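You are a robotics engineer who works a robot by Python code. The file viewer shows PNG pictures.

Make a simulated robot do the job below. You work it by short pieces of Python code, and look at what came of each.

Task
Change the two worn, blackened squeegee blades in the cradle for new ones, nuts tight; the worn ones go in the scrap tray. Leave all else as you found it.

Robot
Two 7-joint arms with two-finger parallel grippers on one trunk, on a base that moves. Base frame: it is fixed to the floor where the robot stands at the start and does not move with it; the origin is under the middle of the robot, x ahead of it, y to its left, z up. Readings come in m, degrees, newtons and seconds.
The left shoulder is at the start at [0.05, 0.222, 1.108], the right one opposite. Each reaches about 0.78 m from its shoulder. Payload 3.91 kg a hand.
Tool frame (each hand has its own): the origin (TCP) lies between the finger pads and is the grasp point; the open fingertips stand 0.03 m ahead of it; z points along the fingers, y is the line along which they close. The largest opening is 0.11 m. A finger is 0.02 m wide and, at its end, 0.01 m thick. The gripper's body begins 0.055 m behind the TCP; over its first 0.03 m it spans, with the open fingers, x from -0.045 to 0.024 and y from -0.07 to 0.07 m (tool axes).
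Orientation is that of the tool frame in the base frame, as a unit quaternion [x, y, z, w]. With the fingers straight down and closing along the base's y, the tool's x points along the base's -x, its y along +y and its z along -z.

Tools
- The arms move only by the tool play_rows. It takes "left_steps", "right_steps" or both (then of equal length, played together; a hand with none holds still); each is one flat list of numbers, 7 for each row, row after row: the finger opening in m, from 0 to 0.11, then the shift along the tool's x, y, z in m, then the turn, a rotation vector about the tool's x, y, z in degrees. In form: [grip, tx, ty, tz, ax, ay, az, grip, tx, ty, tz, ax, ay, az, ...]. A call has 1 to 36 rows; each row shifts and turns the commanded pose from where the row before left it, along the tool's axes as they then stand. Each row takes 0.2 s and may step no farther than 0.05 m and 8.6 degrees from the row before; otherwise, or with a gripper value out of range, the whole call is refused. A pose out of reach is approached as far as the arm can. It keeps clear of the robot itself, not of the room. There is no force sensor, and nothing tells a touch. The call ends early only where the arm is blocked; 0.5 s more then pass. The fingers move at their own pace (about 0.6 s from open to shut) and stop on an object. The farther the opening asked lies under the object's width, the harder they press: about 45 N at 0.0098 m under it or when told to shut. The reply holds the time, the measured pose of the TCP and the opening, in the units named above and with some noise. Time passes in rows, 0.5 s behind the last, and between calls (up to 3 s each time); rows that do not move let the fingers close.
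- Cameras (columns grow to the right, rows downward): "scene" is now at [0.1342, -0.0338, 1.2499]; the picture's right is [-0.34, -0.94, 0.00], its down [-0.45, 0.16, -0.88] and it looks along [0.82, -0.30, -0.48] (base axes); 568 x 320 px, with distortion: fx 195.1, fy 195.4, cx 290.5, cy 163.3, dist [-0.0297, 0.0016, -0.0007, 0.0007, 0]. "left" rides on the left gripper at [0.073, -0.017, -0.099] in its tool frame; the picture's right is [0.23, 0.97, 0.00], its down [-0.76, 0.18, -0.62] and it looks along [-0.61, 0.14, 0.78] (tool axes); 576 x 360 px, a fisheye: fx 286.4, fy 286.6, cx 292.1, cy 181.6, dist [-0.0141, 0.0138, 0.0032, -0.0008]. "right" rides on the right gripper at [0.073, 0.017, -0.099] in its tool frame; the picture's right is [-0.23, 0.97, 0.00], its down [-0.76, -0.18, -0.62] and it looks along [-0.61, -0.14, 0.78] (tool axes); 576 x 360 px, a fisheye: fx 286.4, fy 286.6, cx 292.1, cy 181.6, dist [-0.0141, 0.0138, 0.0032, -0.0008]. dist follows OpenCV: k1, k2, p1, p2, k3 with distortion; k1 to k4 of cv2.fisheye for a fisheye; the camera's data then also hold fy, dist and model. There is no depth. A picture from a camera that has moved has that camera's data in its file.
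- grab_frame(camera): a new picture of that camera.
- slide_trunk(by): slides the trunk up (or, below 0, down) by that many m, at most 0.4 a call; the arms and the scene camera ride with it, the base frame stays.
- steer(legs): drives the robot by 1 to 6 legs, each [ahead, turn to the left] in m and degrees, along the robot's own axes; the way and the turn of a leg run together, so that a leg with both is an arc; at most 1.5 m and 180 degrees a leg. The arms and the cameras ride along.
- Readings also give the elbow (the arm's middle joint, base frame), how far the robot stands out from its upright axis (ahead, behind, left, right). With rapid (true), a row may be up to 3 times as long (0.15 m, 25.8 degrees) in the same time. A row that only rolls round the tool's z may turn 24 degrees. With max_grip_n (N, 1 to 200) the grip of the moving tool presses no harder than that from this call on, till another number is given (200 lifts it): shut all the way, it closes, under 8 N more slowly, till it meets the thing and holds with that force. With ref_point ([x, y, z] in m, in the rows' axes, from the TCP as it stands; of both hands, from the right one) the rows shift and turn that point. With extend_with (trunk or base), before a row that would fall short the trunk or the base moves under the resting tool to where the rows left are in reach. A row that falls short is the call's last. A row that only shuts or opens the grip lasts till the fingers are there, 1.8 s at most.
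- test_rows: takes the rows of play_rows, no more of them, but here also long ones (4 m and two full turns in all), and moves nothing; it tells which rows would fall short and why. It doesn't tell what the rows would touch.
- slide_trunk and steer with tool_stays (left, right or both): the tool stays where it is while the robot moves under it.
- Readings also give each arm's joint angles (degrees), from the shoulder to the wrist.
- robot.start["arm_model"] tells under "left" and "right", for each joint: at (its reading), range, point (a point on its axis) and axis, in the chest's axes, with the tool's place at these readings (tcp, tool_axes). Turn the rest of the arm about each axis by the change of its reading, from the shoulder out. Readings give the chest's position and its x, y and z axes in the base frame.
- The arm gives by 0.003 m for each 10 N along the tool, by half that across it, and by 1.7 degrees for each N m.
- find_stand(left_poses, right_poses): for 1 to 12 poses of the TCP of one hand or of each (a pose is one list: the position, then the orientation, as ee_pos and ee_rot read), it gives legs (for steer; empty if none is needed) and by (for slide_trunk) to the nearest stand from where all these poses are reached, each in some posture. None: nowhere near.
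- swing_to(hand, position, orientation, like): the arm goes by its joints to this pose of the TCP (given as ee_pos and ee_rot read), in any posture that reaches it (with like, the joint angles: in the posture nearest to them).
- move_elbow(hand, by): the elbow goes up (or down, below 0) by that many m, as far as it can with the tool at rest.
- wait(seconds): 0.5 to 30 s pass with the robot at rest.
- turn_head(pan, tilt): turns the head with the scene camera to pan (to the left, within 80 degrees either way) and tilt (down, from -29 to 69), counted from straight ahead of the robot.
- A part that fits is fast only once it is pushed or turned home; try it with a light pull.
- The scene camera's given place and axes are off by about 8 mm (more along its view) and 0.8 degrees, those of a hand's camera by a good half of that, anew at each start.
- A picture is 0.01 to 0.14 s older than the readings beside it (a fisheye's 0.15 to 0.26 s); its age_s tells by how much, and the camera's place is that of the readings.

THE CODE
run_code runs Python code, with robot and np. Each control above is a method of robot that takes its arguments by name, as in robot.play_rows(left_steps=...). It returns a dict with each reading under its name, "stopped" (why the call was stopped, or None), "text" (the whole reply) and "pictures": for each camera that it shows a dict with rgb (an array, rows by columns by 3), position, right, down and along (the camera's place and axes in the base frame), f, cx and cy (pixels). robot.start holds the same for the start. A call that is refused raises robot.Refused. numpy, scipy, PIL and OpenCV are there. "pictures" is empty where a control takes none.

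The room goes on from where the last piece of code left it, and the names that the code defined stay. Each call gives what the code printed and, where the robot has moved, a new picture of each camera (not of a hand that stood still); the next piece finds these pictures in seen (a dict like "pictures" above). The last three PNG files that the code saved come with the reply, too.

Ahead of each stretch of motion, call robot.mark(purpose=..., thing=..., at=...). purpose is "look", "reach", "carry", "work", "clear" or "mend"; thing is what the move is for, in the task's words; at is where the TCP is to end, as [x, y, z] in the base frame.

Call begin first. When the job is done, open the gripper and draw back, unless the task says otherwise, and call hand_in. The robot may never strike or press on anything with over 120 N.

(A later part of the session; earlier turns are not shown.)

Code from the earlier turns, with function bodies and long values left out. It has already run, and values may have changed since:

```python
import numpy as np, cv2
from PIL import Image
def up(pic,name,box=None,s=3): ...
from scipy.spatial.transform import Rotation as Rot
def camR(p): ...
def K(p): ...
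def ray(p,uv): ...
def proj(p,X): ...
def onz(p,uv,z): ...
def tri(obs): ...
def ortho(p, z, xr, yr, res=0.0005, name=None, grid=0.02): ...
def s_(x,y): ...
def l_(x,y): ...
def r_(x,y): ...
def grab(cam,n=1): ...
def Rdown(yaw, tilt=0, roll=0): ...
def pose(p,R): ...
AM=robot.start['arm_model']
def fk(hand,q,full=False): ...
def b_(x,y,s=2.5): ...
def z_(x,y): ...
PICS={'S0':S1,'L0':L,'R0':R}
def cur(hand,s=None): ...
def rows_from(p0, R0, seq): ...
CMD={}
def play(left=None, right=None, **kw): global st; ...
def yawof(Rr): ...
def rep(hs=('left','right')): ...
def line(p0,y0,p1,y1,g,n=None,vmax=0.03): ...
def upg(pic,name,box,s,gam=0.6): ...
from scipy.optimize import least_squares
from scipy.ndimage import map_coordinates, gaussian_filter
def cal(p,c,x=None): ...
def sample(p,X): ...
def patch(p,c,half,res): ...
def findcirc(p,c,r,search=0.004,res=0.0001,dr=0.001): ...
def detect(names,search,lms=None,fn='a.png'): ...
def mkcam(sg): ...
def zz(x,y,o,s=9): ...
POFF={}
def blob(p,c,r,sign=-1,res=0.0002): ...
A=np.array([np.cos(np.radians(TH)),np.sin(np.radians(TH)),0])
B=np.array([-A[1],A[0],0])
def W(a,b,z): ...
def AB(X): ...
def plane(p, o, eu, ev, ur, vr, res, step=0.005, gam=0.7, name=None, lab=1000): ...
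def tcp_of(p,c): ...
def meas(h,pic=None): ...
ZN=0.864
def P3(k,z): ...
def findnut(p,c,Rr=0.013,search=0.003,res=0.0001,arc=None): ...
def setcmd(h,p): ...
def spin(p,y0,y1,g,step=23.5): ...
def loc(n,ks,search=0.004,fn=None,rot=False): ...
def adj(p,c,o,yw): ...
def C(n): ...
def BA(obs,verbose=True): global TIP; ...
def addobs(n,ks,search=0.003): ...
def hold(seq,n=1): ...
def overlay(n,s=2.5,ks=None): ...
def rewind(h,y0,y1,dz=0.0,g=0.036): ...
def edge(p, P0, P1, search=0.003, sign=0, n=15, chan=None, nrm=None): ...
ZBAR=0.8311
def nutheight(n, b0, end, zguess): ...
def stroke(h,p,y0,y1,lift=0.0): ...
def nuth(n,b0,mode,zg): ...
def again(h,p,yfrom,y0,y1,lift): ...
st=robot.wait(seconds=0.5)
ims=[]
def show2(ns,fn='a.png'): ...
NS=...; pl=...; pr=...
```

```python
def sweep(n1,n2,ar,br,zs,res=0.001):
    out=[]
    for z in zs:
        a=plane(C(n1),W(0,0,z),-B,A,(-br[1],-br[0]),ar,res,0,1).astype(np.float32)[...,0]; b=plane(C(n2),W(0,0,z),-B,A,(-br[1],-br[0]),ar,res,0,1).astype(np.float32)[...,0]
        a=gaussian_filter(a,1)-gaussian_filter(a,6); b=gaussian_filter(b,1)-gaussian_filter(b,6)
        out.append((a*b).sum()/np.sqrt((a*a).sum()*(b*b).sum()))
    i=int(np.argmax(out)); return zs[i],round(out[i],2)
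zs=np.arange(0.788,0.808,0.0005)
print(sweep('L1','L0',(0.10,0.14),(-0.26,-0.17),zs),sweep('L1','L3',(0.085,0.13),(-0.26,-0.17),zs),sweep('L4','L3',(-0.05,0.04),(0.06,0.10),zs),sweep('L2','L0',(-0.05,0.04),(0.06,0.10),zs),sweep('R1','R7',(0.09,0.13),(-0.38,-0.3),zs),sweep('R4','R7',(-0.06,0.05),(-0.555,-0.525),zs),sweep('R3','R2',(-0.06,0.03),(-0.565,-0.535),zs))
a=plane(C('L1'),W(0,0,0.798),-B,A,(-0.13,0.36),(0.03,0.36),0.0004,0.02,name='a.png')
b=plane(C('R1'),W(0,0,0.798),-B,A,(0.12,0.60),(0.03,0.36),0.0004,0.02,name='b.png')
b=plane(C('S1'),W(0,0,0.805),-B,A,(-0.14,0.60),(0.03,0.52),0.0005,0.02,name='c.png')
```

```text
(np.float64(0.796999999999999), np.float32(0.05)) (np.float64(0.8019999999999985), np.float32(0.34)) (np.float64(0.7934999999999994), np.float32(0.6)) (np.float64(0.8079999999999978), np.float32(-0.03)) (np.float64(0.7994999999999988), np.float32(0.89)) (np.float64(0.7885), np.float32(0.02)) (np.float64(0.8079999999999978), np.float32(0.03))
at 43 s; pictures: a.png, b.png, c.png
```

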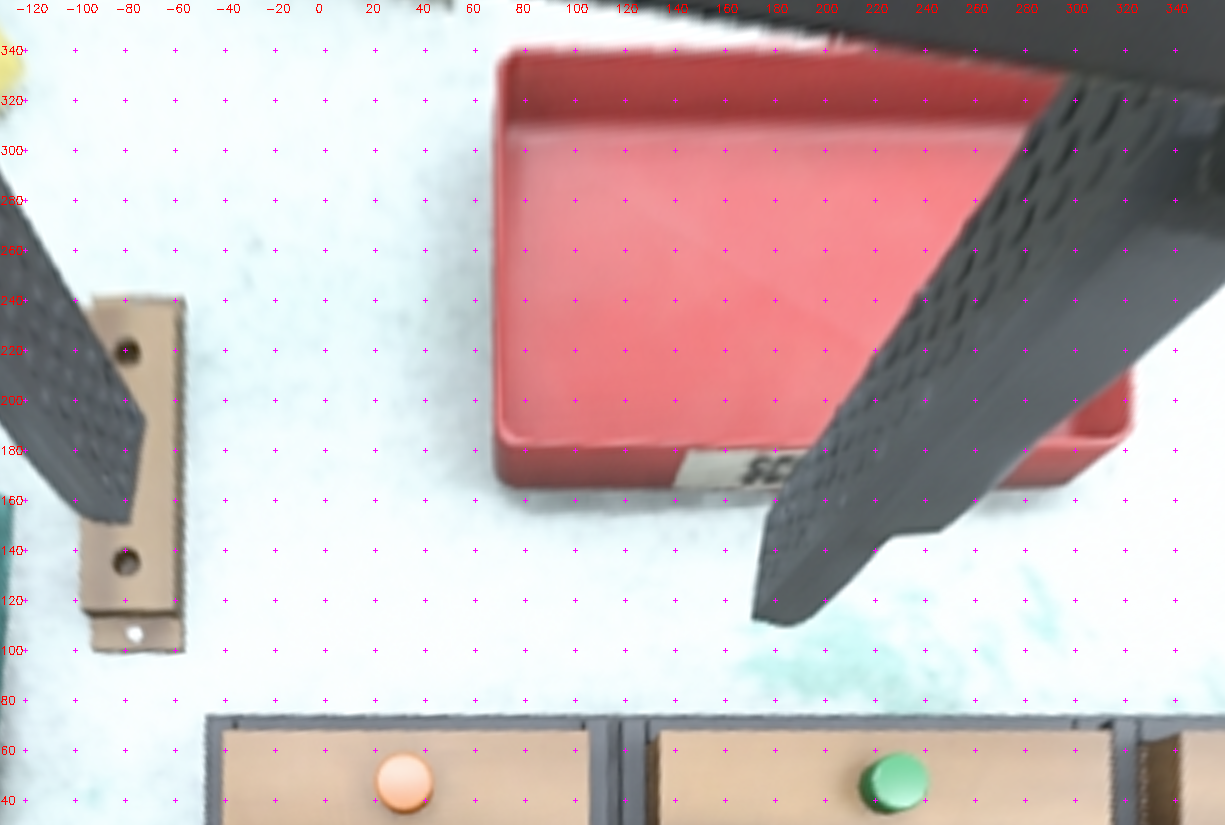

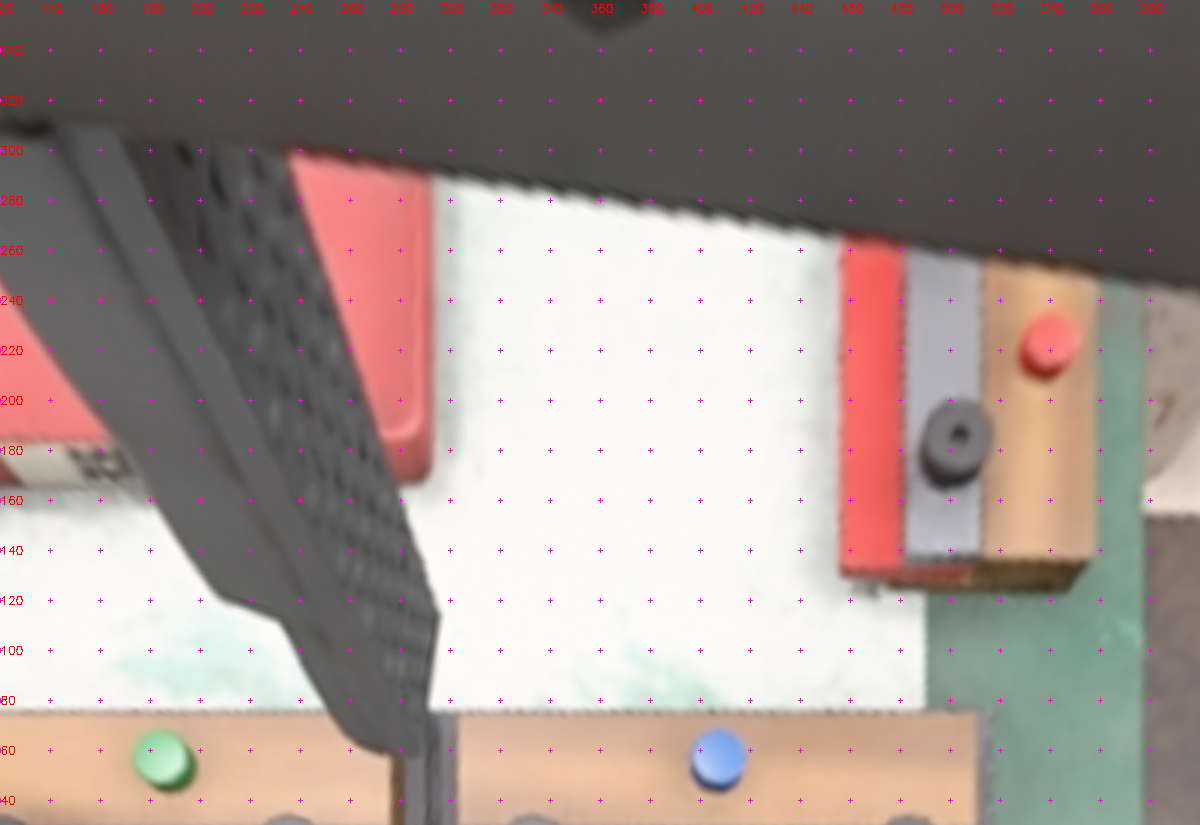

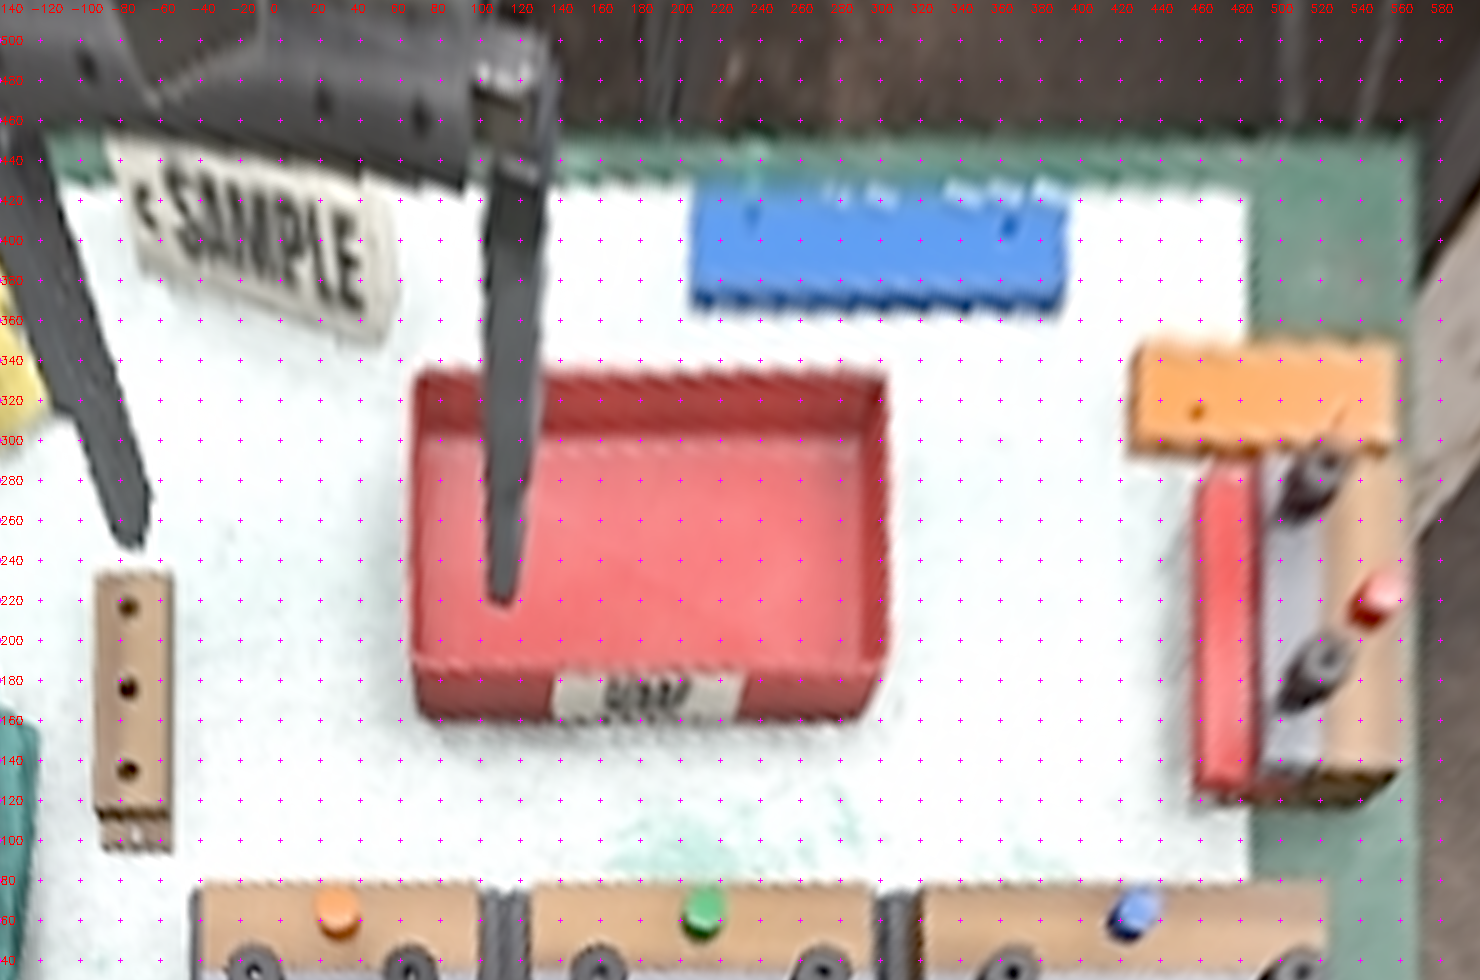

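```python
def sm(t): t=np.clip(t,0,1); return t*t*(3-2*t)
def hop(p0,p1,zc,y0,y1,g,n,up=0.3,dn=0.3,ov=0.5,g1=None):
    # rise to zc in the first share 'up' of the rows, sink in the last share 'dn'; sideways way overlaps them by 'ov'
    p0=np.array(p0,float); p1=np.array(p1,float); out=[]
    for k in range(1,n+1):
        t=k/n; t0=up*(1-ov); t1=1-dn*(1-ov); s=sm((t-t0)/(t1-t0))
        z=p0[2]+(zc-p0[2])*(np.sin(np.pi/2*min(t/up,1)) if up else 1)+(p1[2]-zc)*((1-np.cos(np.pi/2*max((t-1+dn)/dn,0))) if dn else 0)
        p=p0+(p1-p0)*s; p[2]=z
        out.append((p,Rdown(y0+(y1-y0)*t),g if (g1 is None or t<0.5) else g1))
    return out
robot.mark(purpose='carry',thing='outer nuts: off the studs to the table',at=list(W(0.165,0.015,0.8312)))
l=[(CMD['left']['p']+[0,0,0.003*k],Rdown(96),0.0) for k in (1,2)]; r=[(CMD['right']['p']+[0,0,0.003*k],Rdown(14),0.0) for k in (1,2)]
play(left=l,right=r); rep()
PICS['Lx']=grab('left',4); PICS['Rx']=grab('right',4); show2([('Lx',0),('Rx',-0.4691)])
```

```text
left t 43.6 pos [0.5741 0.1384 0.8774] off mm [ 1.4  2.2 -0. ] yaw 95.8 roterr [ 0.2  0.  -0.2] w 0.0239 q [64.9, 39.3, -68.0, 113.6, 74.1, -102.4, 164.9]
right t 43.6 pos [ 0.6408 -0.328   0.877 ] off mm [ 0.1  0.2 -0.4] yaw 14.0 roterr [0.1 0.1 0. ] w 0.0242 q [-60.4, 129.9, 39.0, 94.1, -71.1, 62.6, -163.5]
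at 44 s; pictures: scene, right, left, a.png
```

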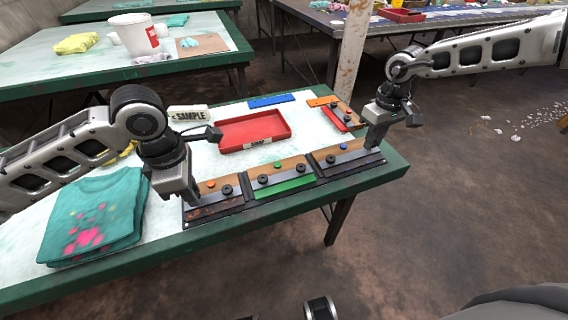

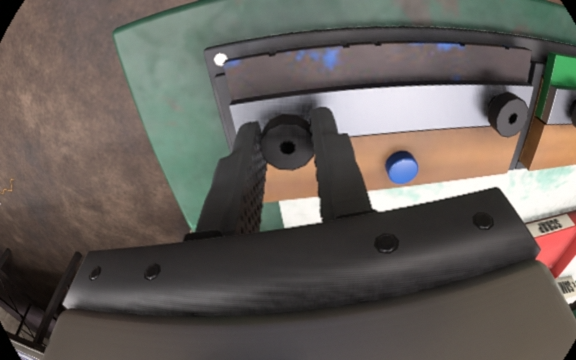

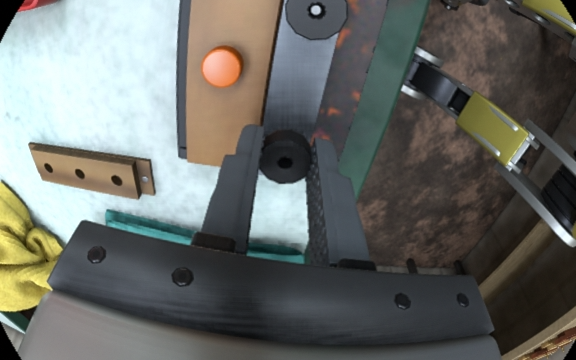

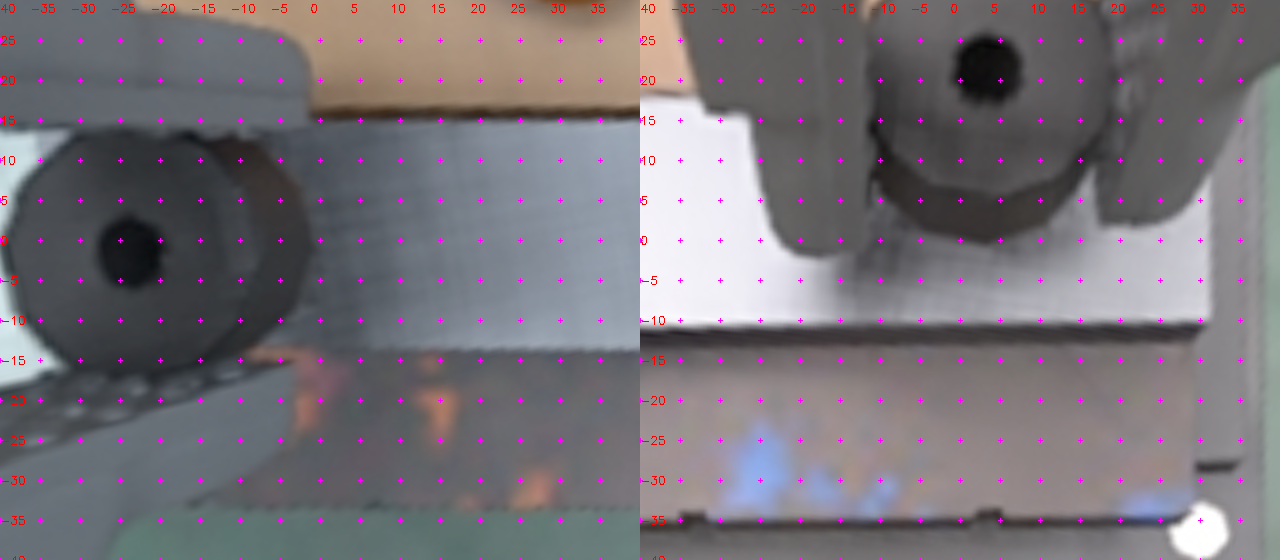

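```python
PK={'O1':W(0.160,0.015,0.8315),'O2':W(0.160,-0.033,0.8315),'B2':W(0.150,-0.420,0.8315),'B1':W(0.150,-0.372,0.8315)}
l=hop(CMD['left']['p'],PK['O1']+[0,0,0.003],0.897,96,-52,0.0,18,0.25,0.38,0.5)+[(PK['O1'],Rdown(-52),0.0)]
r=hop(CMD['right']['p'],PK['B2']+[0,0,0.003],0.897,14,-134,0.0,18,0.25,0.38,0.5)+[(PK['B2'],Rdown(-134),0.0)]
print(np.array([AB(x[0]) for x in l])*1000)
t=robot.test_rows(left_steps=rows_from(CMD['left']['p'],CMD['left']['R'],l),right_steps=rows_from(CMD['right']['p'],CMD['right']['R'],r)); print(t['text'])
if t['text'].startswith('every'):
    play(left=l,right=r); rep()
```

```text
[[ -0.1899   0.198  884.1365]
 [ -0.1899   0.198  890.0165]
 [  1.5161   0.3557 894.3808]
 [  8.5748   1.0079 896.703 ]
 [ 20.1611   2.0785 897.    ]
 [ 35.2493   3.4727 897.    ]
 [ 52.814    5.0957 897.    ]
 [ 71.8298   6.8528 897.    ]
 [ 91.2712   8.6493 897.    ]
 [110.1127  10.3903 897.    ]
 [127.3288  11.9811 897.    ]
 [141.894   13.327  895.8407]
 [152.7829  14.3331 891.5028]
 [158.97    14.9048 884.1718]
 [160.      15.     874.2327]
 [160.      15.     862.2074]
 [160.      15.     848.7272]
 [160.      15.     834.5   ]
 [160.      15.     831.5   ]]
right hand would fall short: row 10, 11, 12, 13, 14, 15, 16, 17, 18 (row 10: joint 1, 2 at its end (1 is at the shoulder); short by 0.02 m and 8.0 degrees; another posture of the arm reaches the last pose; with extend_with the robot looks for a place from which the rows are in reach)
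at 44 s; pictures: scene
```

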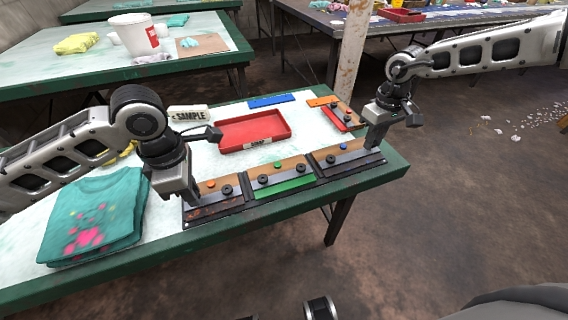

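```python
def chest(s=None):
    s=s or st; return np.array(s['chest position']),np.array(s['chest axes']).T
print(chest()[1])
def mkchest(x,y,hd,z): return np.array([x,y,z]),Rot.from_euler('z',hd,degrees=True).as_matrix()
CH=mkchest(0.1795,-0.001,-0.31,1.108)
def ik(h,p,Rr,q0,ch=None,w=1e-4,marg=3):
    cp,cR=ch or CH; pt=cR.T@(np.array(p)-cp); Rt=cR.T@Rr.as_matrix(); rg=np.array(AM[h]['range'])
    lo,hi=rg[:,0]+marg,rg[:,1]-marg; q0=np.array(q0,float)
    def f(q):
        a,b=fk(h,q); return np.r_[(a-pt)*10,Rot.from_matrix(b@Rt.T).as_rotvec(),w*(q-q0)]
    s=least_squares(f,np.clip(q0,lo+.01,hi-.01),bounds=(lo,hi),max_nfev=60)
    r=f(s.x); el=cp+cR@fk(h,s.x,True)[2][3]
    return s.x.round(1),round(np.linalg.norm(r[:3])*100,1),round(np.degrees(np.linalg.norm(r[3:6])),1),el.round(2)
qr=st['right_joint angles']; ql=st['left_joint angles']
for dz in [0,-0.05,-0.1]:
    ch=mkchest(0.1795,-0.001,-0.31,1.108+dz)
    for a in [0.1,0.125,0.15]:
        print(dz,a,ik('right',W(a,-0.42,0.8315),Rdown(-134),qr[:6]+[0],ch))
print(ik('right',W(0.15,-0.42,0.8315),Rdown(-134),[70,40,-80,90,80,-90,0]))
print(ik('right',W(0.0,-0.34,0.864),Rdown(-134),[70,40,-80,90,80,-90,0]))
print(AM['right']['range'],AM['left']['range'])
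```

```text
[[ 1.      0.0055  0.    ]
 [-0.0055  1.      0.    ]
 [ 0.      0.      1.    ]]
0 0.1 (array([-63. , 144. ,  29.3,  88.1, -62.1,  33.9, -15.5]), np.float64(26.3), np.float64(16.8), array([ 0.45, -0.39,  1.2 ]))
0 0.125 (array([-63. , 144. ,  29.1,  87.1, -62.2,  29.7, -16. ]), np.float64(37.2), np.float64(21.3), array([ 0.45, -0.39,  1.2 ]))
0 0.15 (array([-63. , 144. ,  29. ,  86.2, -62.5,  26. , -16.2]), np.float64(49.8), np.float64(25.5), array([ 0.45, -0.39,  1.2 ]))
-0.05 0.1 (array([-63. , 144. ,  37.7,  82.6, -61.1,  49.7, -17.4]), np.float64(12.9), np.float64(11.0), array([ 0.46, -0.39,  1.16]))
-0.05 0.125 (array([-63. , 144. ,  37. ,  81.7, -61. ,  44.2, -18.2]), np.float64(20.8), np.float64(16.4), array([ 0.46, -0.39,  1.16]))
-0.05 0.15 (array([-63. , 144. ,  36.3,  81.1, -61.1,  38.7, -18.6]), np.float64(30.4), np.float64(21.6), array([ 0.46, -0.39,  1.16]))
-0.1 0.1 (array([-63. , 144. ,  46.3,  77.3, -61.9,  64.1, -18.3]), np.float64(6.5), np.float64(6.5), array([ 0.46, -0.39,  1.11]))
-0.1 0.125 (array([-63. , 144. ,  45.5,  76.4, -61.8,  58.3, -19.2]), np.float64(12.9), np.float64(12.1), array([ 0.46, -0.39,  1.11]))
-0.1 0.15 (array([-63. , 144. ,  44.6,  75.9, -61.7,  52.1, -19.9]), np.float64(20.2), np.float64(17.8), array([ 0.46, -0.39,  1.11]))
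(array([  99. ,   28.6, -127.4,   70.7,   90. ,  -55.1, -169. ]), np.float64(10.0), np.float64(22.4), array([ 0.5 , -0.35,  1.14]))
(array([  93.7,   45.4, -105. ,  102.6,   89.5,  -77.4, -169. ]), np.float64(0.2), np.float64(0.5), array([ 0.45, -0.42,  1.12]))
[[-66.0, 170.0], [-23.0, 147.0], [-147.0, 147.0], [2.0, 144.0], [-164.0, 164.0], [-115.0, 115.0], [-172.0, 172.0]] [[-66.0, 170.0], [-23.0, 147.0], [-147.0, 147.0], [2.0, 144.0], [-164.0, 164.0], [-115.0, 115.0], [-172.0, 172.0]]
at 44 s; pictures: none, as the robot has not moved
```

```python
def simswing(h,q0,q1,ch=None):
    cp,cR=ch or CH
    for t in np.linspace(0,1,9):
        p,Rm,pts=fk(h,np.array(q0)*(1-t)+np.array(q1)*t,True)
        print('%.2f'%t,'tcp',(cp+cR@p).round(3),'z',(cR@Rm[:,2]).round(2),'wrist',(cp+cR@pts[5]).round(2),'elbow',(cp+cR@pts[3]).round(2))
qa=ik('right',W(0.0,-0.469,0.97),Rdown(-30),qr)
print(qa)
for like in ([90,35,-110,80,-90,60,-30],[110,35,-130,80,-70,60,-30]):
    qb=ik('right',W(0.14,-0.42,0.95),Rdown(-134),like); print(qb)
    simswing('right',qa[0],qb[0])
print(ik('right',W(0.15,-0.42,0.8315),Rdown(-134),qb[0]))
```

```text
(array([ -45.9,  131.7,   35.8,   93.9,  -62.2,   72. , -122.8]), np.float64(0.0), np.float64(0.0), array([ 0.39, -0.44,  1.24]))
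(array([  99.8,   27.7, -105.2,   50.8,  -76.6,   87.3,  -24.7]), np.float64(0.0), np.float64(0.0), array([ 0.5 , -0.35,  1.15]))
0.00 tcp [ 0.641 -0.328  0.97 ] z [-0.  0. -1.] wrist [ 0.64 -0.33  1.16] elbow [ 0.39 -0.44  1.24]
0.12 tcp [ 0.614 -0.462  0.996] z [ 0.09  0.01 -1.  ] wrist [ 0.6  -0.46  1.18] elbow [ 0.31 -0.48  1.23]
0.25 tcp [ 0.569 -0.542  0.968] z [ 0.14  0.11 -0.98] wrist [ 0.54 -0.56  1.15] elbow [ 0.26 -0.51  1.18]
0.38 tcp [ 0.547 -0.555  0.902] z [ 0.16  0.27 -0.95] wrist [ 0.52 -0.61  1.08] elbow [ 0.24 -0.52  1.12]
0.50 tcp [ 0.567 -0.511  0.837] z [ 0.12  0.43 -0.89] wrist [ 0.54 -0.59  1.01] elbow [ 0.27 -0.51  1.06]
0.62 tcp [ 0.615 -0.433  0.805] z [ 0.03  0.52 -0.85] wrist [ 0.61 -0.53  0.97] elbow [ 0.33 -0.49  1.02]
0.75 tcp [ 0.672 -0.351  0.814] z [-0.07  0.49 -0.87] wrist [ 0.69 -0.44  0.98] elbow [ 0.4  -0.45  1.03]
0.88 tcp [ 0.725 -0.29   0.862] z [-0.1   0.3  -0.95] wrist [ 0.74 -0.35  1.04] elbow [ 0.46 -0.4   1.07]
1.00 tcp [ 0.773 -0.259  0.951] z [ 0.  0. -1.] wrist [ 0.77 -0.26  1.14] elbow [ 0.5  -0.35  1.15]
(array([ 107.8,   24.2, -126. ,   50.8,  -59.1,   79.7,  -27.8]), np.float64(0.0), np.float64(0.0), array([ 0.5 , -0.33,  1.18]))
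0.00 tcp [ 0.641 -0.328  0.97 ] z [-0.  0. -1.] wrist [ 0.64 -0.33  1.16] elbow [ 0.39 -0.44  1.24]
0.12 tcp [ 0.609 -0.464  0.988] z [ 0.08  0.04 -1.  ] wrist [ 0.59 -0.47  1.18] elbow [ 0.31 -0.48  1.23]
0.25 tcp [ 0.561 -0.536  0.949] z [ 0.14  0.19 -0.97] wrist [ 0.53 -0.57  1.13] elbow [ 0.26 -0.51  1.18]
0.38 tcp [ 0.544 -0.534  0.876] z [ 0.16  0.38 -0.91] wrist [ 0.51 -0.61  1.05] elbow [ 0.24 -0.52  1.11]
0.50 tcp [ 0.568 -0.473  0.812] z [ 0.11  0.55 -0.83] wrist [ 0.55 -0.58  0.97] elbow [ 0.28 -0.51  1.05]
0.62 tcp [ 0.617 -0.385  0.785] z [-0.    0.63 -0.78] wrist [ 0.62 -0.5   0.93] elbow [ 0.34 -0.48  1.02]
0.75 tcp [ 0.668 -0.306  0.8  ] z [-0.12  0.56 -0.82] wrist [ 0.69 -0.41  0.95] elbow [ 0.42 -0.44  1.04]
0.88 tcp [ 0.72  -0.262  0.851] z [-0.14  0.34 -0.93] wrist [ 0.75 -0.33  1.03] elbow [ 0.47 -0.39  1.1 ]
1.00 tcp [ 0.772 -0.259  0.95 ] z [ 0. -0. -1.] wrist [ 0.77 -0.26  1.14] elbow [ 0.5  -0.33  1.18]
(array([  93.2,   19.9, -126.6,   41.5,  -60. ,   69.8,  -31.2]), np.float64(0.0), np.float64(0.0), array([ 0.51, -0.31,  1.11]))
at 44 s; pictures: none, as the robot has not moved
```

```python
r=[]
p0=CMD['right']['p']; p1=np.array([0.625,-0.345,1.0])
for k in range(1,20):
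    t=k/19; p=p0+(p1-p0)*sm(t*1.1-0.1); p[2]=p0[2]+(p1[2]-p0[2])*np.sin(t*np.pi/2); r.append((p,Rdown(14-148*t),0.0))
t=robot.test_rows(left_steps=rows_from(CMD['left']['p'],CMD['left']['R'],l),right_steps=rows_from(CMD['right']['p'],CMD['right']['R'],r)); print(t['text'])
if t['text'].startswith('every'):
    play(left=l,right=r); rep()
    tgt=W(0.135,-0.42,0.97); like=ik('right',tgt,Rdown(-134),[100,28,-105,51,-77,87,-25]); print(like)
    try:
        st=robot.swing_to(hand='right',position=list(map(float,tgt)),orientation=list(map(float,Rdown(-134).as_quat())),like=list(map(float,like[0])))
        CMD['right'].update(p=tgt,R=Rdown(-134)); print(st['stopped']); rep()
    except robot.Refused as e: print('refused',e)
```

```text
every row is in reach
left t 47.8 pos [0.726  0.1752 0.8346] off mm [-3.   1.1  3.1] yaw -52.2 roterr [ 0.2 -0.2 -0.2] w 0.0239 q [74.3, 28.3, -79.1, 68.8, 75.8, -88.0, -12.4]
right t 47.8 pos [ 0.6245 -0.3443  0.9996] off mm [-0.5  0.7 -0.4] yaw -133.7 roterr [0.1 0.  0.3] w 0.0242 q [-33.9, 134.8, 23.0, 95.7, -53.8, 70.1, -25.0]
(array([ 101.9,   28.6, -104.7,   52.5,  -76.3,   89.3,  -23.9]), np.float64(0.0), np.float64(0.0), array([ 0.49, -0.35,  1.16]))
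refused it found no way there; nothing moved
at 48 s; pictures: scene, right, left
```

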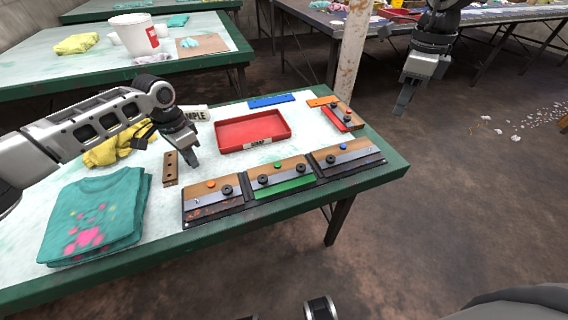

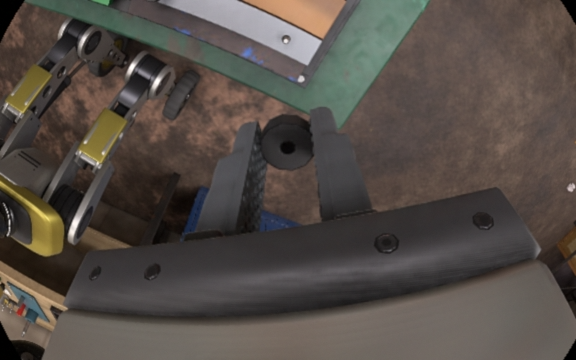

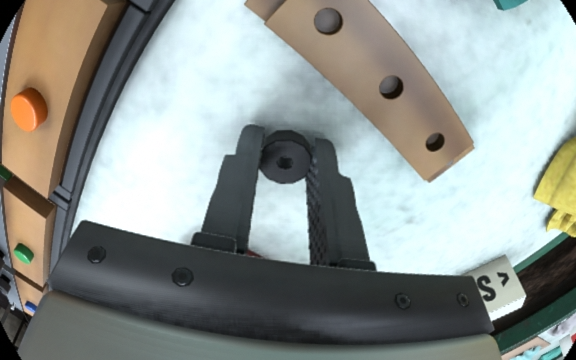

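```python
qr=np.array(st['right_joint angles'])
def swingcost(h,q0,q1,ch=None):
    cp,cR=ch or CH; P=np.array([cp+cR@fk(h,np.array(q0)*(1-t)+np.array(q1)*t)[0] for t in np.linspace(0,1,17)])
    d=P[-1]-P[0]; s=np.clip((P-P[0])@d/(d@d),0,1); dev=np.linalg.norm(P-P[0]-s[:,None]*d,axis=1).max()
    return round(min(P[0,2],P[-1,2])-P[:,2].min(),3),round(dev,3),round(P[:,2].min(),3)
res=[]
for x,y,z in [(0.76,-0.28,0.88),(0.76,-0.28,0.92),(0.72,-0.3,0.9),(0.68,-0.35,0.9),(0.68,-0.35,0.95),(0.62,-0.4,0.92),(0.62,-0.4,1.0),(0.55,-0.45,0.95),(0.55,-0.45,1.05),(0.7,-0.45,0.95)]:
    for like in ([60,35,-60,80,-100,90,-25],[80,35,-85,80,-90,80,-25],[100,45,-110,80,-75,70,-25],[120,45,-135,80,-60,60,-25]):
        q,e1,e2,el=ik('right',[x,y,z],Rdown(-134),like,w=3e-4)
        if e1<1: print((x,y,z),q,swingcost('right',qr,q))
```

```text
(0.76, -0.28, 0.88) [  74.6   31.1  -65.    55.9 -110.4   96.1  -25.5] (np.float64(0.071), np.float64(0.251), np.float64(0.809))
(0.76, -0.28, 0.88) [ 84.9  33.2 -87.9  55.9 -93.2  87.1 -23.6] (np.float64(0.081), np.float64(0.245), np.float64(0.799))
(0.76, -0.28, 0.88) [  96.1   31.5 -112.3   55.9  -74.7   77.3  -24.7] (np.float64(0.097), np.float64(0.24), np.float64(0.783))
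(0.76, -0.28, 0.88) [ 104.7   26.7 -133.8   55.9  -56.4   68.8  -28.6] (np.float64(0.117), np.float64(0.237), np.float64(0.763))
(0.76, -0.28, 0.92) [  78.5   31.3  -64.3   56.6 -109.3  100.5  -25.1] (np.float64(0.085), np.float64(0.242), np.float64(0.835))
(0.76, -0.28, 0.92) [ 88.8  33.5 -87.   56.6 -92.1  91.4 -23.3] (np.float64(0.095), np.float64(0.236), np.float64(0.825))
(0.76, -0.28, 0.92) [ 100.2   32.  -111.6   56.6  -73.7   81.5  -24.6] (np.float64(0.112), np.float64(0.229), np.float64(0.808))
(0.76, -0.28, 0.92) [ 109.    27.1 -133.4   56.6  -55.6   73.   -28.7] (np.float64(0.131), np.float64(0.224), np.float64(0.789))
(0.72, -0.3, 0.9) [  72.    40.8  -61.9   71.8 -108.2  100.5  -20.4] (np.float64(0.053), np.float64(0.223), np.float64(0.848))
(0.72, -0.3, 0.9) [ 86.1  43.7 -86.9  71.8 -92.8  89.5 -18.4] (np.float64(0.061), np.float64(0.221), np.float64(0.839))
(0.72, -0.3, 0.9) [ 101.5   41.7 -113.7   71.8  -76.6   77.7  -19.5] (np.float64(0.076), np.float64(0.216), np.float64(0.824))
(0.72, -0.3, 0.9) [ 113.2   35.1 -137.1   71.8  -59.4   66.9  -24. ] (np.float64(0.096), np.float64(0.21), np.float64(0.804))
(0.68, -0.35, 0.9) [  67.5   52.   -58.8   81.6 -105.6  100.6  -21.9] (np.float64(0.03), np.float64(0.213), np.float64(0.87))
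(0.68, -0.35, 0.9) [ 85.   55.3 -86.   81.6 -92.8  89.5 -20.1] (np.float64(0.038), np.float64(0.216), np.float64(0.861))
(0.68, -0.35, 0.9) [ 104.    53.3 -114.9   81.6  -79.6   78.   -20.9] (np.float64(0.056), np.float64(0.214), np.float64(0.844))
(0.68, -0.35, 0.9) [ 119.1   45.5 -141.3   81.6  -63.7   65.8  -25.1] (np.float64(0.078), np.float64(0.205), np.float64(0.822))
(0.68, -0.35, 0.95) [  73.1   51.5  -57.4   81.4 -103.8  107.   -21.5] (np.float64(0.046), np.float64(0.207), np.float64(0.904))
(0.68, -0.35, 0.95) [ 90.1  55.1 -84.1  81.4 -90.8  96.  -20.1] (np.float64(0.056), np.float64(0.209), np.float64(0.894))
(0.68, -0.35, 0.95) [ 109.2   53.4 -113.1   81.4  -77.6   84.4  -21.3] (np.float64(0.074), np.float64(0.207), np.float64(0.877))
(0.68, -0.35, 0.95) [ 124.8   45.9 -140.2   81.4  -61.9   72.3  -25.8] (np.float64(0.097), np.float64(0.2), np.float64(0.853))
(0.62, -0.4, 0.92) [ 63.4  66.7 -54.9  93.7 -99.7 100.9 -23.4] (np.float64(0.012), np.float64(0.159), np.float64(0.908))
(0.62, -0.4, 0.92) [ 85.3  69.8 -83.6  93.7 -91.5  92.1 -22.5] (np.float64(0.021), np.float64(0.169), np.float64(0.899))
(0.62, -0.4, 0.92) [ 108.4   68.6 -113.2   93.7  -83.7   83.6  -22.8] (np.float64(0.036), np.float64(0.174), np.float64(0.884))
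(0.62, -0.4, 0.92) [ 129.8   61.2 -144.    93.7  -72.3   71.9  -25.4] (np.float64(0.06), np.float64(0.166), np.float64(0.86))
(0.62, -0.4, 1.0) [ 75.6  65.  -54.9  91.5 -95.9 112.  -22.9] (np.float64(0.037), np.float64(0.149), np.float64(0.963))
(0.62, -0.4, 1.0) [ 93.7  68.1 -79.5  91.5 -88.2 104.  -22.6] (np.float64(0.047), np.float64(0.157), np.float64(0.952))
(0.62, -0.4, 1.0) [ 116.5   67.4 -109.2   91.5  -80.    95.1  -23.5] (np.float64(0.065), np.float64(0.163), np.float64(0.934))
(0.62, -0.4, 1.0) [ 139.7   59.7 -143.1   91.5  -67.4   82.5  -27.2] (np.float64(0.094), np.float64(0.158), np.float64(0.905))
(0.55, -0.45, 0.95) [ 62.7  84.3 -54.5 103.3 -90.7  98.6 -28.2] (np.float64(0.001), np.float64(0.086), np.float64(0.949))
(0.55, -0.45, 0.95) [ 86.1  85.2 -79.8 103.3 -88.9  96.2 -28.2] (np.float64(0.007), np.float64(0.103), np.float64(0.943))
(0.55, -0.45, 0.95) [ 109.5   85.1 -104.8  103.3  -87.3   94.2  -28.2] (np.float64(0.018), np.float64(0.116), np.float64(0.932))
(0.55, -0.45, 0.95) [ 134.6   83.8 -132.   103.3  -85.2   91.4  -28.4] (np.float64(0.032), np.float64(0.126), np.float64(0.918))
(0.55, -0.45, 1.05) [106.9  80.7 -84.   97.9 -83.8 112.  -27.8] (np.float64(0.0), np.float64(0.096), np.float64(1.0))
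(0.55, -0.45, 1.05) [107.4  80.7 -84.5  97.9 -83.8 112.  -27.8] (np.float64(0.0), np.float64(0.096), np.float64(1.0))
(0.55, -0.45, 1.05) [120.6  80.6 -99.4  97.8 -82.  109.8 -28.1] (np.float64(0.005), np.float64(0.104), np.float64(0.995))
(0.55, -0.45, 1.05) [ 147.    78.3 -130.2   97.8  -77.7  104.5  -29.1] (np.float64(0.028), np.float64(0.115), np.float64(0.972))
(0.7, -0.45, 0.95) [  77.4   52.7  -59.3   61.3 -107.   104.1  -41.9] (np.float64(0.048), np.float64(0.211), np.float64(0.902))
(0.7, -0.45, 0.95) [ 91.   55.3 -84.9  61.3 -92.4  95.5 -40.4] (np.float64(0.065), np.float64(0.212), np.float64(0.884))
(0.7, -0.45, 0.95) [ 106.5   53.9 -113.1   61.3  -76.9   86.3  -41.3] (np.float64(0.091), np.float64(0.21), np.float64(0.86))
(0.7, -0.45, 0.95) [ 118.6   48.4 -138.9   61.3  -60.3   77.2  -44.9] (np.float64(0.123), np.float64(0.205), np.float64(0.827))
at 48 s; pictures: none, as the robot has not moved
```

```python
tgt=np.array([0.635,-0.385,0.945]); q,e1,e2,el=ik('right',tgt,Rdown(-134),[74,62,-65,90,-99,100,-23],w=3e-4); print(q,e1,swingcost('right',qr,q))
robot.mark(purpose='carry',thing='outer nut of the blue squeegee, to the table',at=list(PK['B2']))
try:
    st=robot.swing_to(hand='right',position=list(map(float,tgt)),orientation=list(map(float,Rdown(-134).as_quat())),like=list(map(float,q)))
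    CMD['right'].update(p=tgt,R=Rdown(-134)); print(st['stopped']); rep(); print(st['trunk travel left (down, up)'])
except robot.Refused as e: print('refused',e)
```

```text
[ 74.5  64.1 -64.1  91.2 -96.6 102.  -21.5] 0.0 (np.float64(0.026), np.float64(0.175), np.float64(0.918))
None
left t 52.1 pos [0.7271 0.1753 0.8324] off mm [-1.9  1.2  0.9] yaw -52.1 roterr [ 0.2 -0.2 -0.1] w 0.0239 q [74.3, 28.4, -78.7, 69.1, 75.7, -88.5, -12.3]
right t 52.1 pos [ 0.6357 -0.3847  0.9448] off mm [ 0.7  0.3 -0.2] yaw -134.1 roterr [ 0.  -0.1 -0.1] w 0.0242 q [74.7, 64.0, -63.8, 91.0, -96.6, 102.4, -21.5]
[-0.35, 0.132]
at 52 s; pictures: scene, right
```

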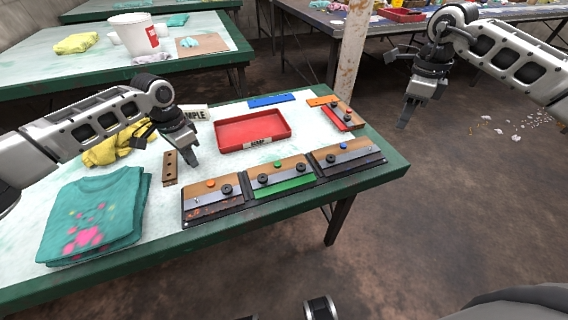

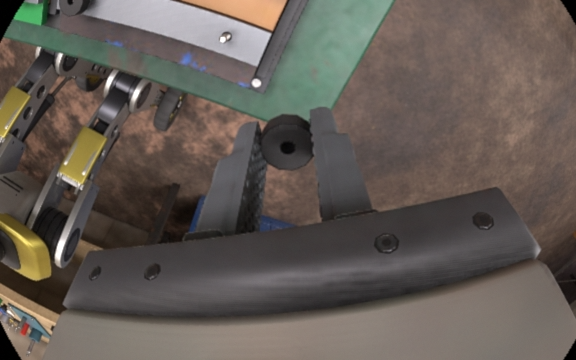

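```python
PICS['L12']=grab('left',6); PICS['R12']=grab('right',6)
loc('L12',['h1','h2','h3'],0.005); loc('R12',['s2'],0.005)
up(PICS['L12'],'a.png',(200,80,380,220),6)
plane(C('R12'),W(0,-0.4691,ZBAR),-B,A,(-0.05,0.05),(-0.05,0.03),0.0001,0.005,name='b.png');
```

```text
L12 poff [-2.1  0.4  0.9] tcp [0.7258 0.1737 0.8334] res [-0.1 -0.1  0.3  0.1 -0.2 -0. ]
R12 poff [-0.7  0.2  0.2] tcp [ 0.6358 -0.3856  0.9446] res [-0.  0.]
at 52 s; pictures: a.png, b.png
```

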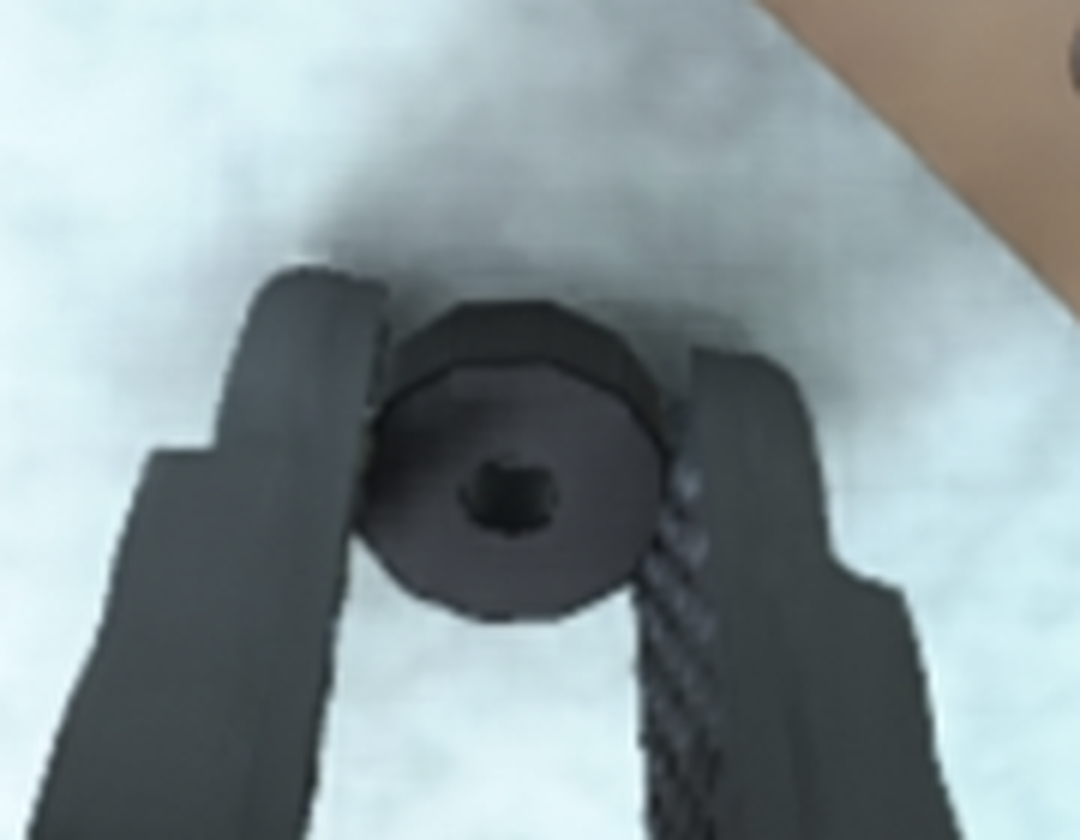

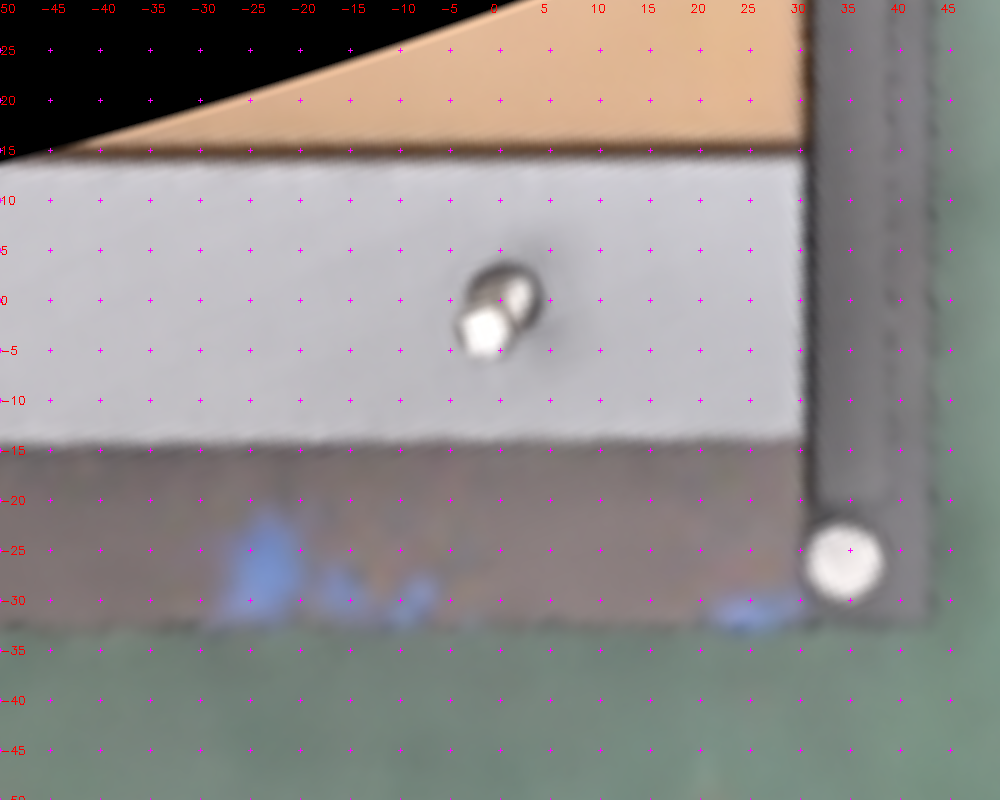

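```python
def tplay(left=None,right=None,**kw):
    a={}
    n=max(len(left or []),len(right or []))
    for h,s in (('left',left),('right',right)):
        if s: s=(list(s)+[s[-1]]*(n-len(s)))[:36]; a[h+'_steps']=rows_from(CMD[h]['p'],CMD[h]['R'],s)
    t=robot.test_rows(**a)['text']
    if not t.startswith('every'): raise RuntimeError(t)
    return play(left=left,right=right,**kw)
PK['B2'][2]=0.832
p0=CMD['right']['p']
r=[]
for k in range(1,9):
    t=k/8; p=p0+(PK['B2']-p0)*sm(t*1.25); p[2]=p0[2]+(PK['B2'][2]+0.004-p0[2])*(1-np.cos(t*np.pi/2)); r.append((p,Rdown(-134-24*t),0.0))
r+=[(PK['B2'],Rdown(-158),0.0)]
print(np.array([AB(x[0]) for x in r])*1000)
tplay(right=r); rep(['right'])
PICS['R13']=grab('right',4); up(PICS['R13'],'a.png',(200,70,380,210),6)
for y in [-300,-320,-340]: print(ik('right',P3('B1',ZN),Rdown(y),st['right_joint angles'][:6]+[160],marg=-30))
for y in [-237]: print(ik('left',P3('O2',ZN),Rdown(y),st['left_joint angles'][:6]+[-160],marg=-30))
```

```text
[[  -3.443  -517.639   942.9056]
 [  23.8699 -500.2593  936.7029]
 [  60.2034 -477.1395  926.6302]
 [  98.0405 -453.0629  913.0746]
 [ 129.8637 -432.8132  896.5572]
 [ 148.1558 -421.1735  877.7125]
 [ 150.     -420.      857.2648]
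 [ 150.     -420.      836.    ]
 [ 150.     -420.      832.    ]]
right t 54.3 pos [ 0.7845 -0.2574  0.8321] off mm [2.2 0.4 0.1] yaw -158.0 roterr [-0.   0.2  0. ] w 0.0242 q [75.2, 21.5, -70.6, 39.4, -109.3, 88.1, -6.4]
(array([  68.2,   44.8,  -71.7,  102.4, -104.4,   95.7,  174.1]), np.float64(0.0), np.float64(0.0), array([ 0.44, -0.42,  1.03]))
(array([  66.9,   44.5,  -70. ,  102.4, -105.2,   96.7,  193.9]), np.float64(0.0), np.float64(0.0), array([ 0.44, -0.42,  1.03]))
(array([ 127. ,   20.4, -156.3,  102.4,  -51.3,   41.1,  202. ]), np.float64(0.0), np.float64(0.0), array([ 0.46, -0.32,  1.26]))
(array([  74.6,   27.9,  -82.1,  105.1,   77. ,  -94. , -160.9]), np.float64(0.0), np.float64(0.0), array([0.49, 0.34, 1.04]))
at 54 s; pictures: scene, right, a.png
```

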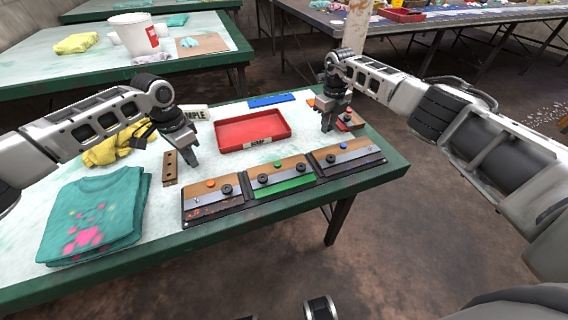

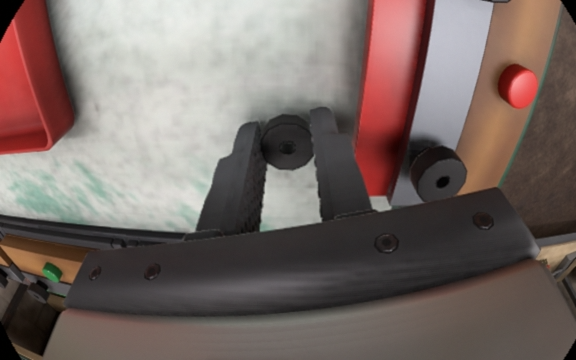

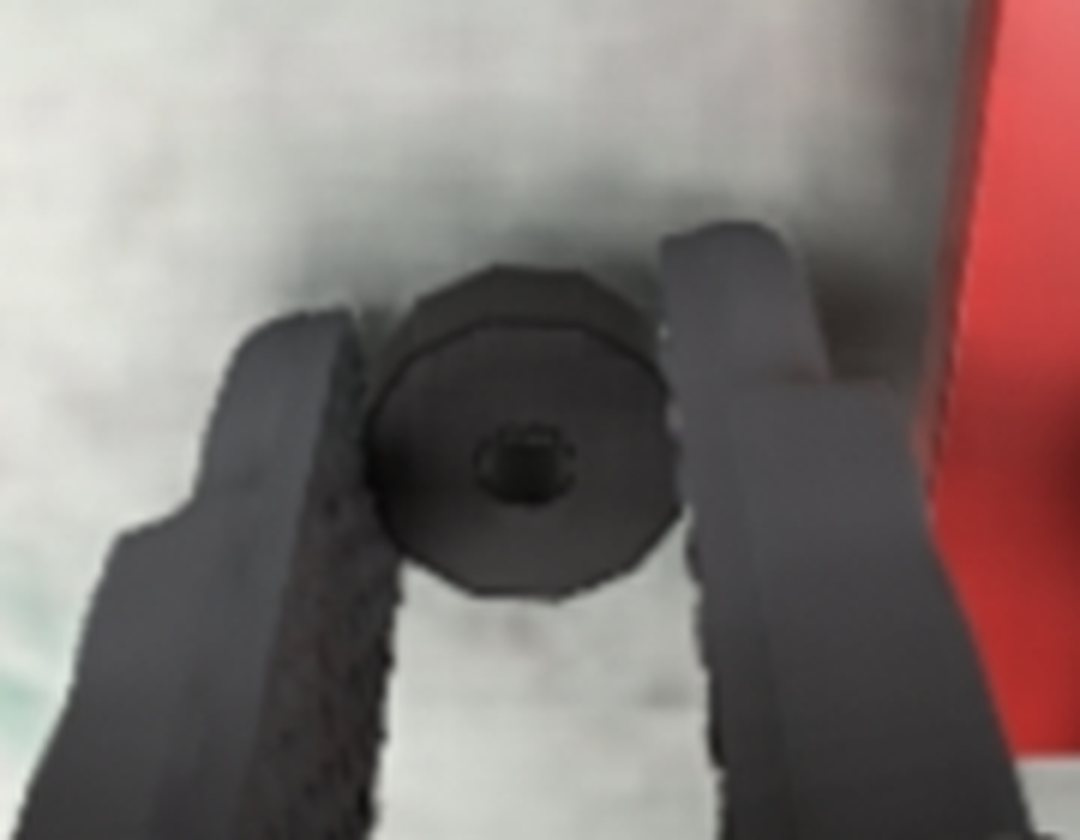

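```python
PARK={'O1':(CMD['left']['p'].copy(),-52),'B2':(CMD['right']['p'].copy(),-158)}
def goto_nut(h,p1,y0,y1,n,g0=0.033,g=0.04,zc=0.893):
    p0=CMD[h]['p']; s=[(p0,Rdown(y0),g0),(p0+[0,0,0.010],Rdown(y0),g0),(p0+[0,0,0.024],Rdown(y0-np.sign(y0-y1)*5),g0)]
    return s+hop(p0+[0,0,0.024],p1,zc,y0-np.sign(y0-y1)*5,y1,g,n,0.22,0.25,0.5)
robot.mark(purpose='reach',thing='inner nuts of the two worn squeegees',at=list(P3('O2',ZN)))
l=goto_nut('left',P3('O2',ZN),-52,-237,22); r=goto_nut('right',P3('B1',ZN),-158,-288,22)
tplay(left=l,right=r); st=robot.wait(seconds=0.5); rep()
def nutoff(h,k,z,nm):
    PICS[nm]=grab(h,5); POFF[nm]=np.zeros(3); p=C(nm); t=tcp_of(p,nm[0])[0]
    X,ph,R_,vis=findnut(p,np.r_[t[:2],t[2]-CMD[h]['p'][2]+z],0.0125,0.005)
    print(nm,'nut - tcp mm',((X-t)*1000).round(1),'R',R_); return X-t,vis
dl,v1=nutoff('left','O2',0.8491,'L13'); dr,v2=nutoff('right','B1',0.8491,'R14')
Image.fromarray(np.hstack([v1,v2])).save('a.png')
```

```text
left t 60.6 pos [0.5819 0.0684 0.8649] off mm [-0.8  1.4  0.9] yaw 123.0 roterr [ 0.  -0.2  0. ] w 0.0398 q [78.8, 28.5, -87.2, 105.5, 79.6, -90.1, -159.9]
right t 60.6 pos [ 0.6204 -0.2003  0.8644] off mm [-1.6 -0.7  0.4] yaw 72.2 roterr [0.  0.2 0.2] w 0.04 q [63.0, 43.5, -65.0, 102.6, -107.6, 99.5, 161.1]
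L13 nut - tcp mm [ -0.6   1.2 -14.9] R 0.0125
R14 nut - tcp mm [  1.4   1.4 -14.9] R 0.012700000000000001
at 61 s; pictures: scene, right, left, a.png
```

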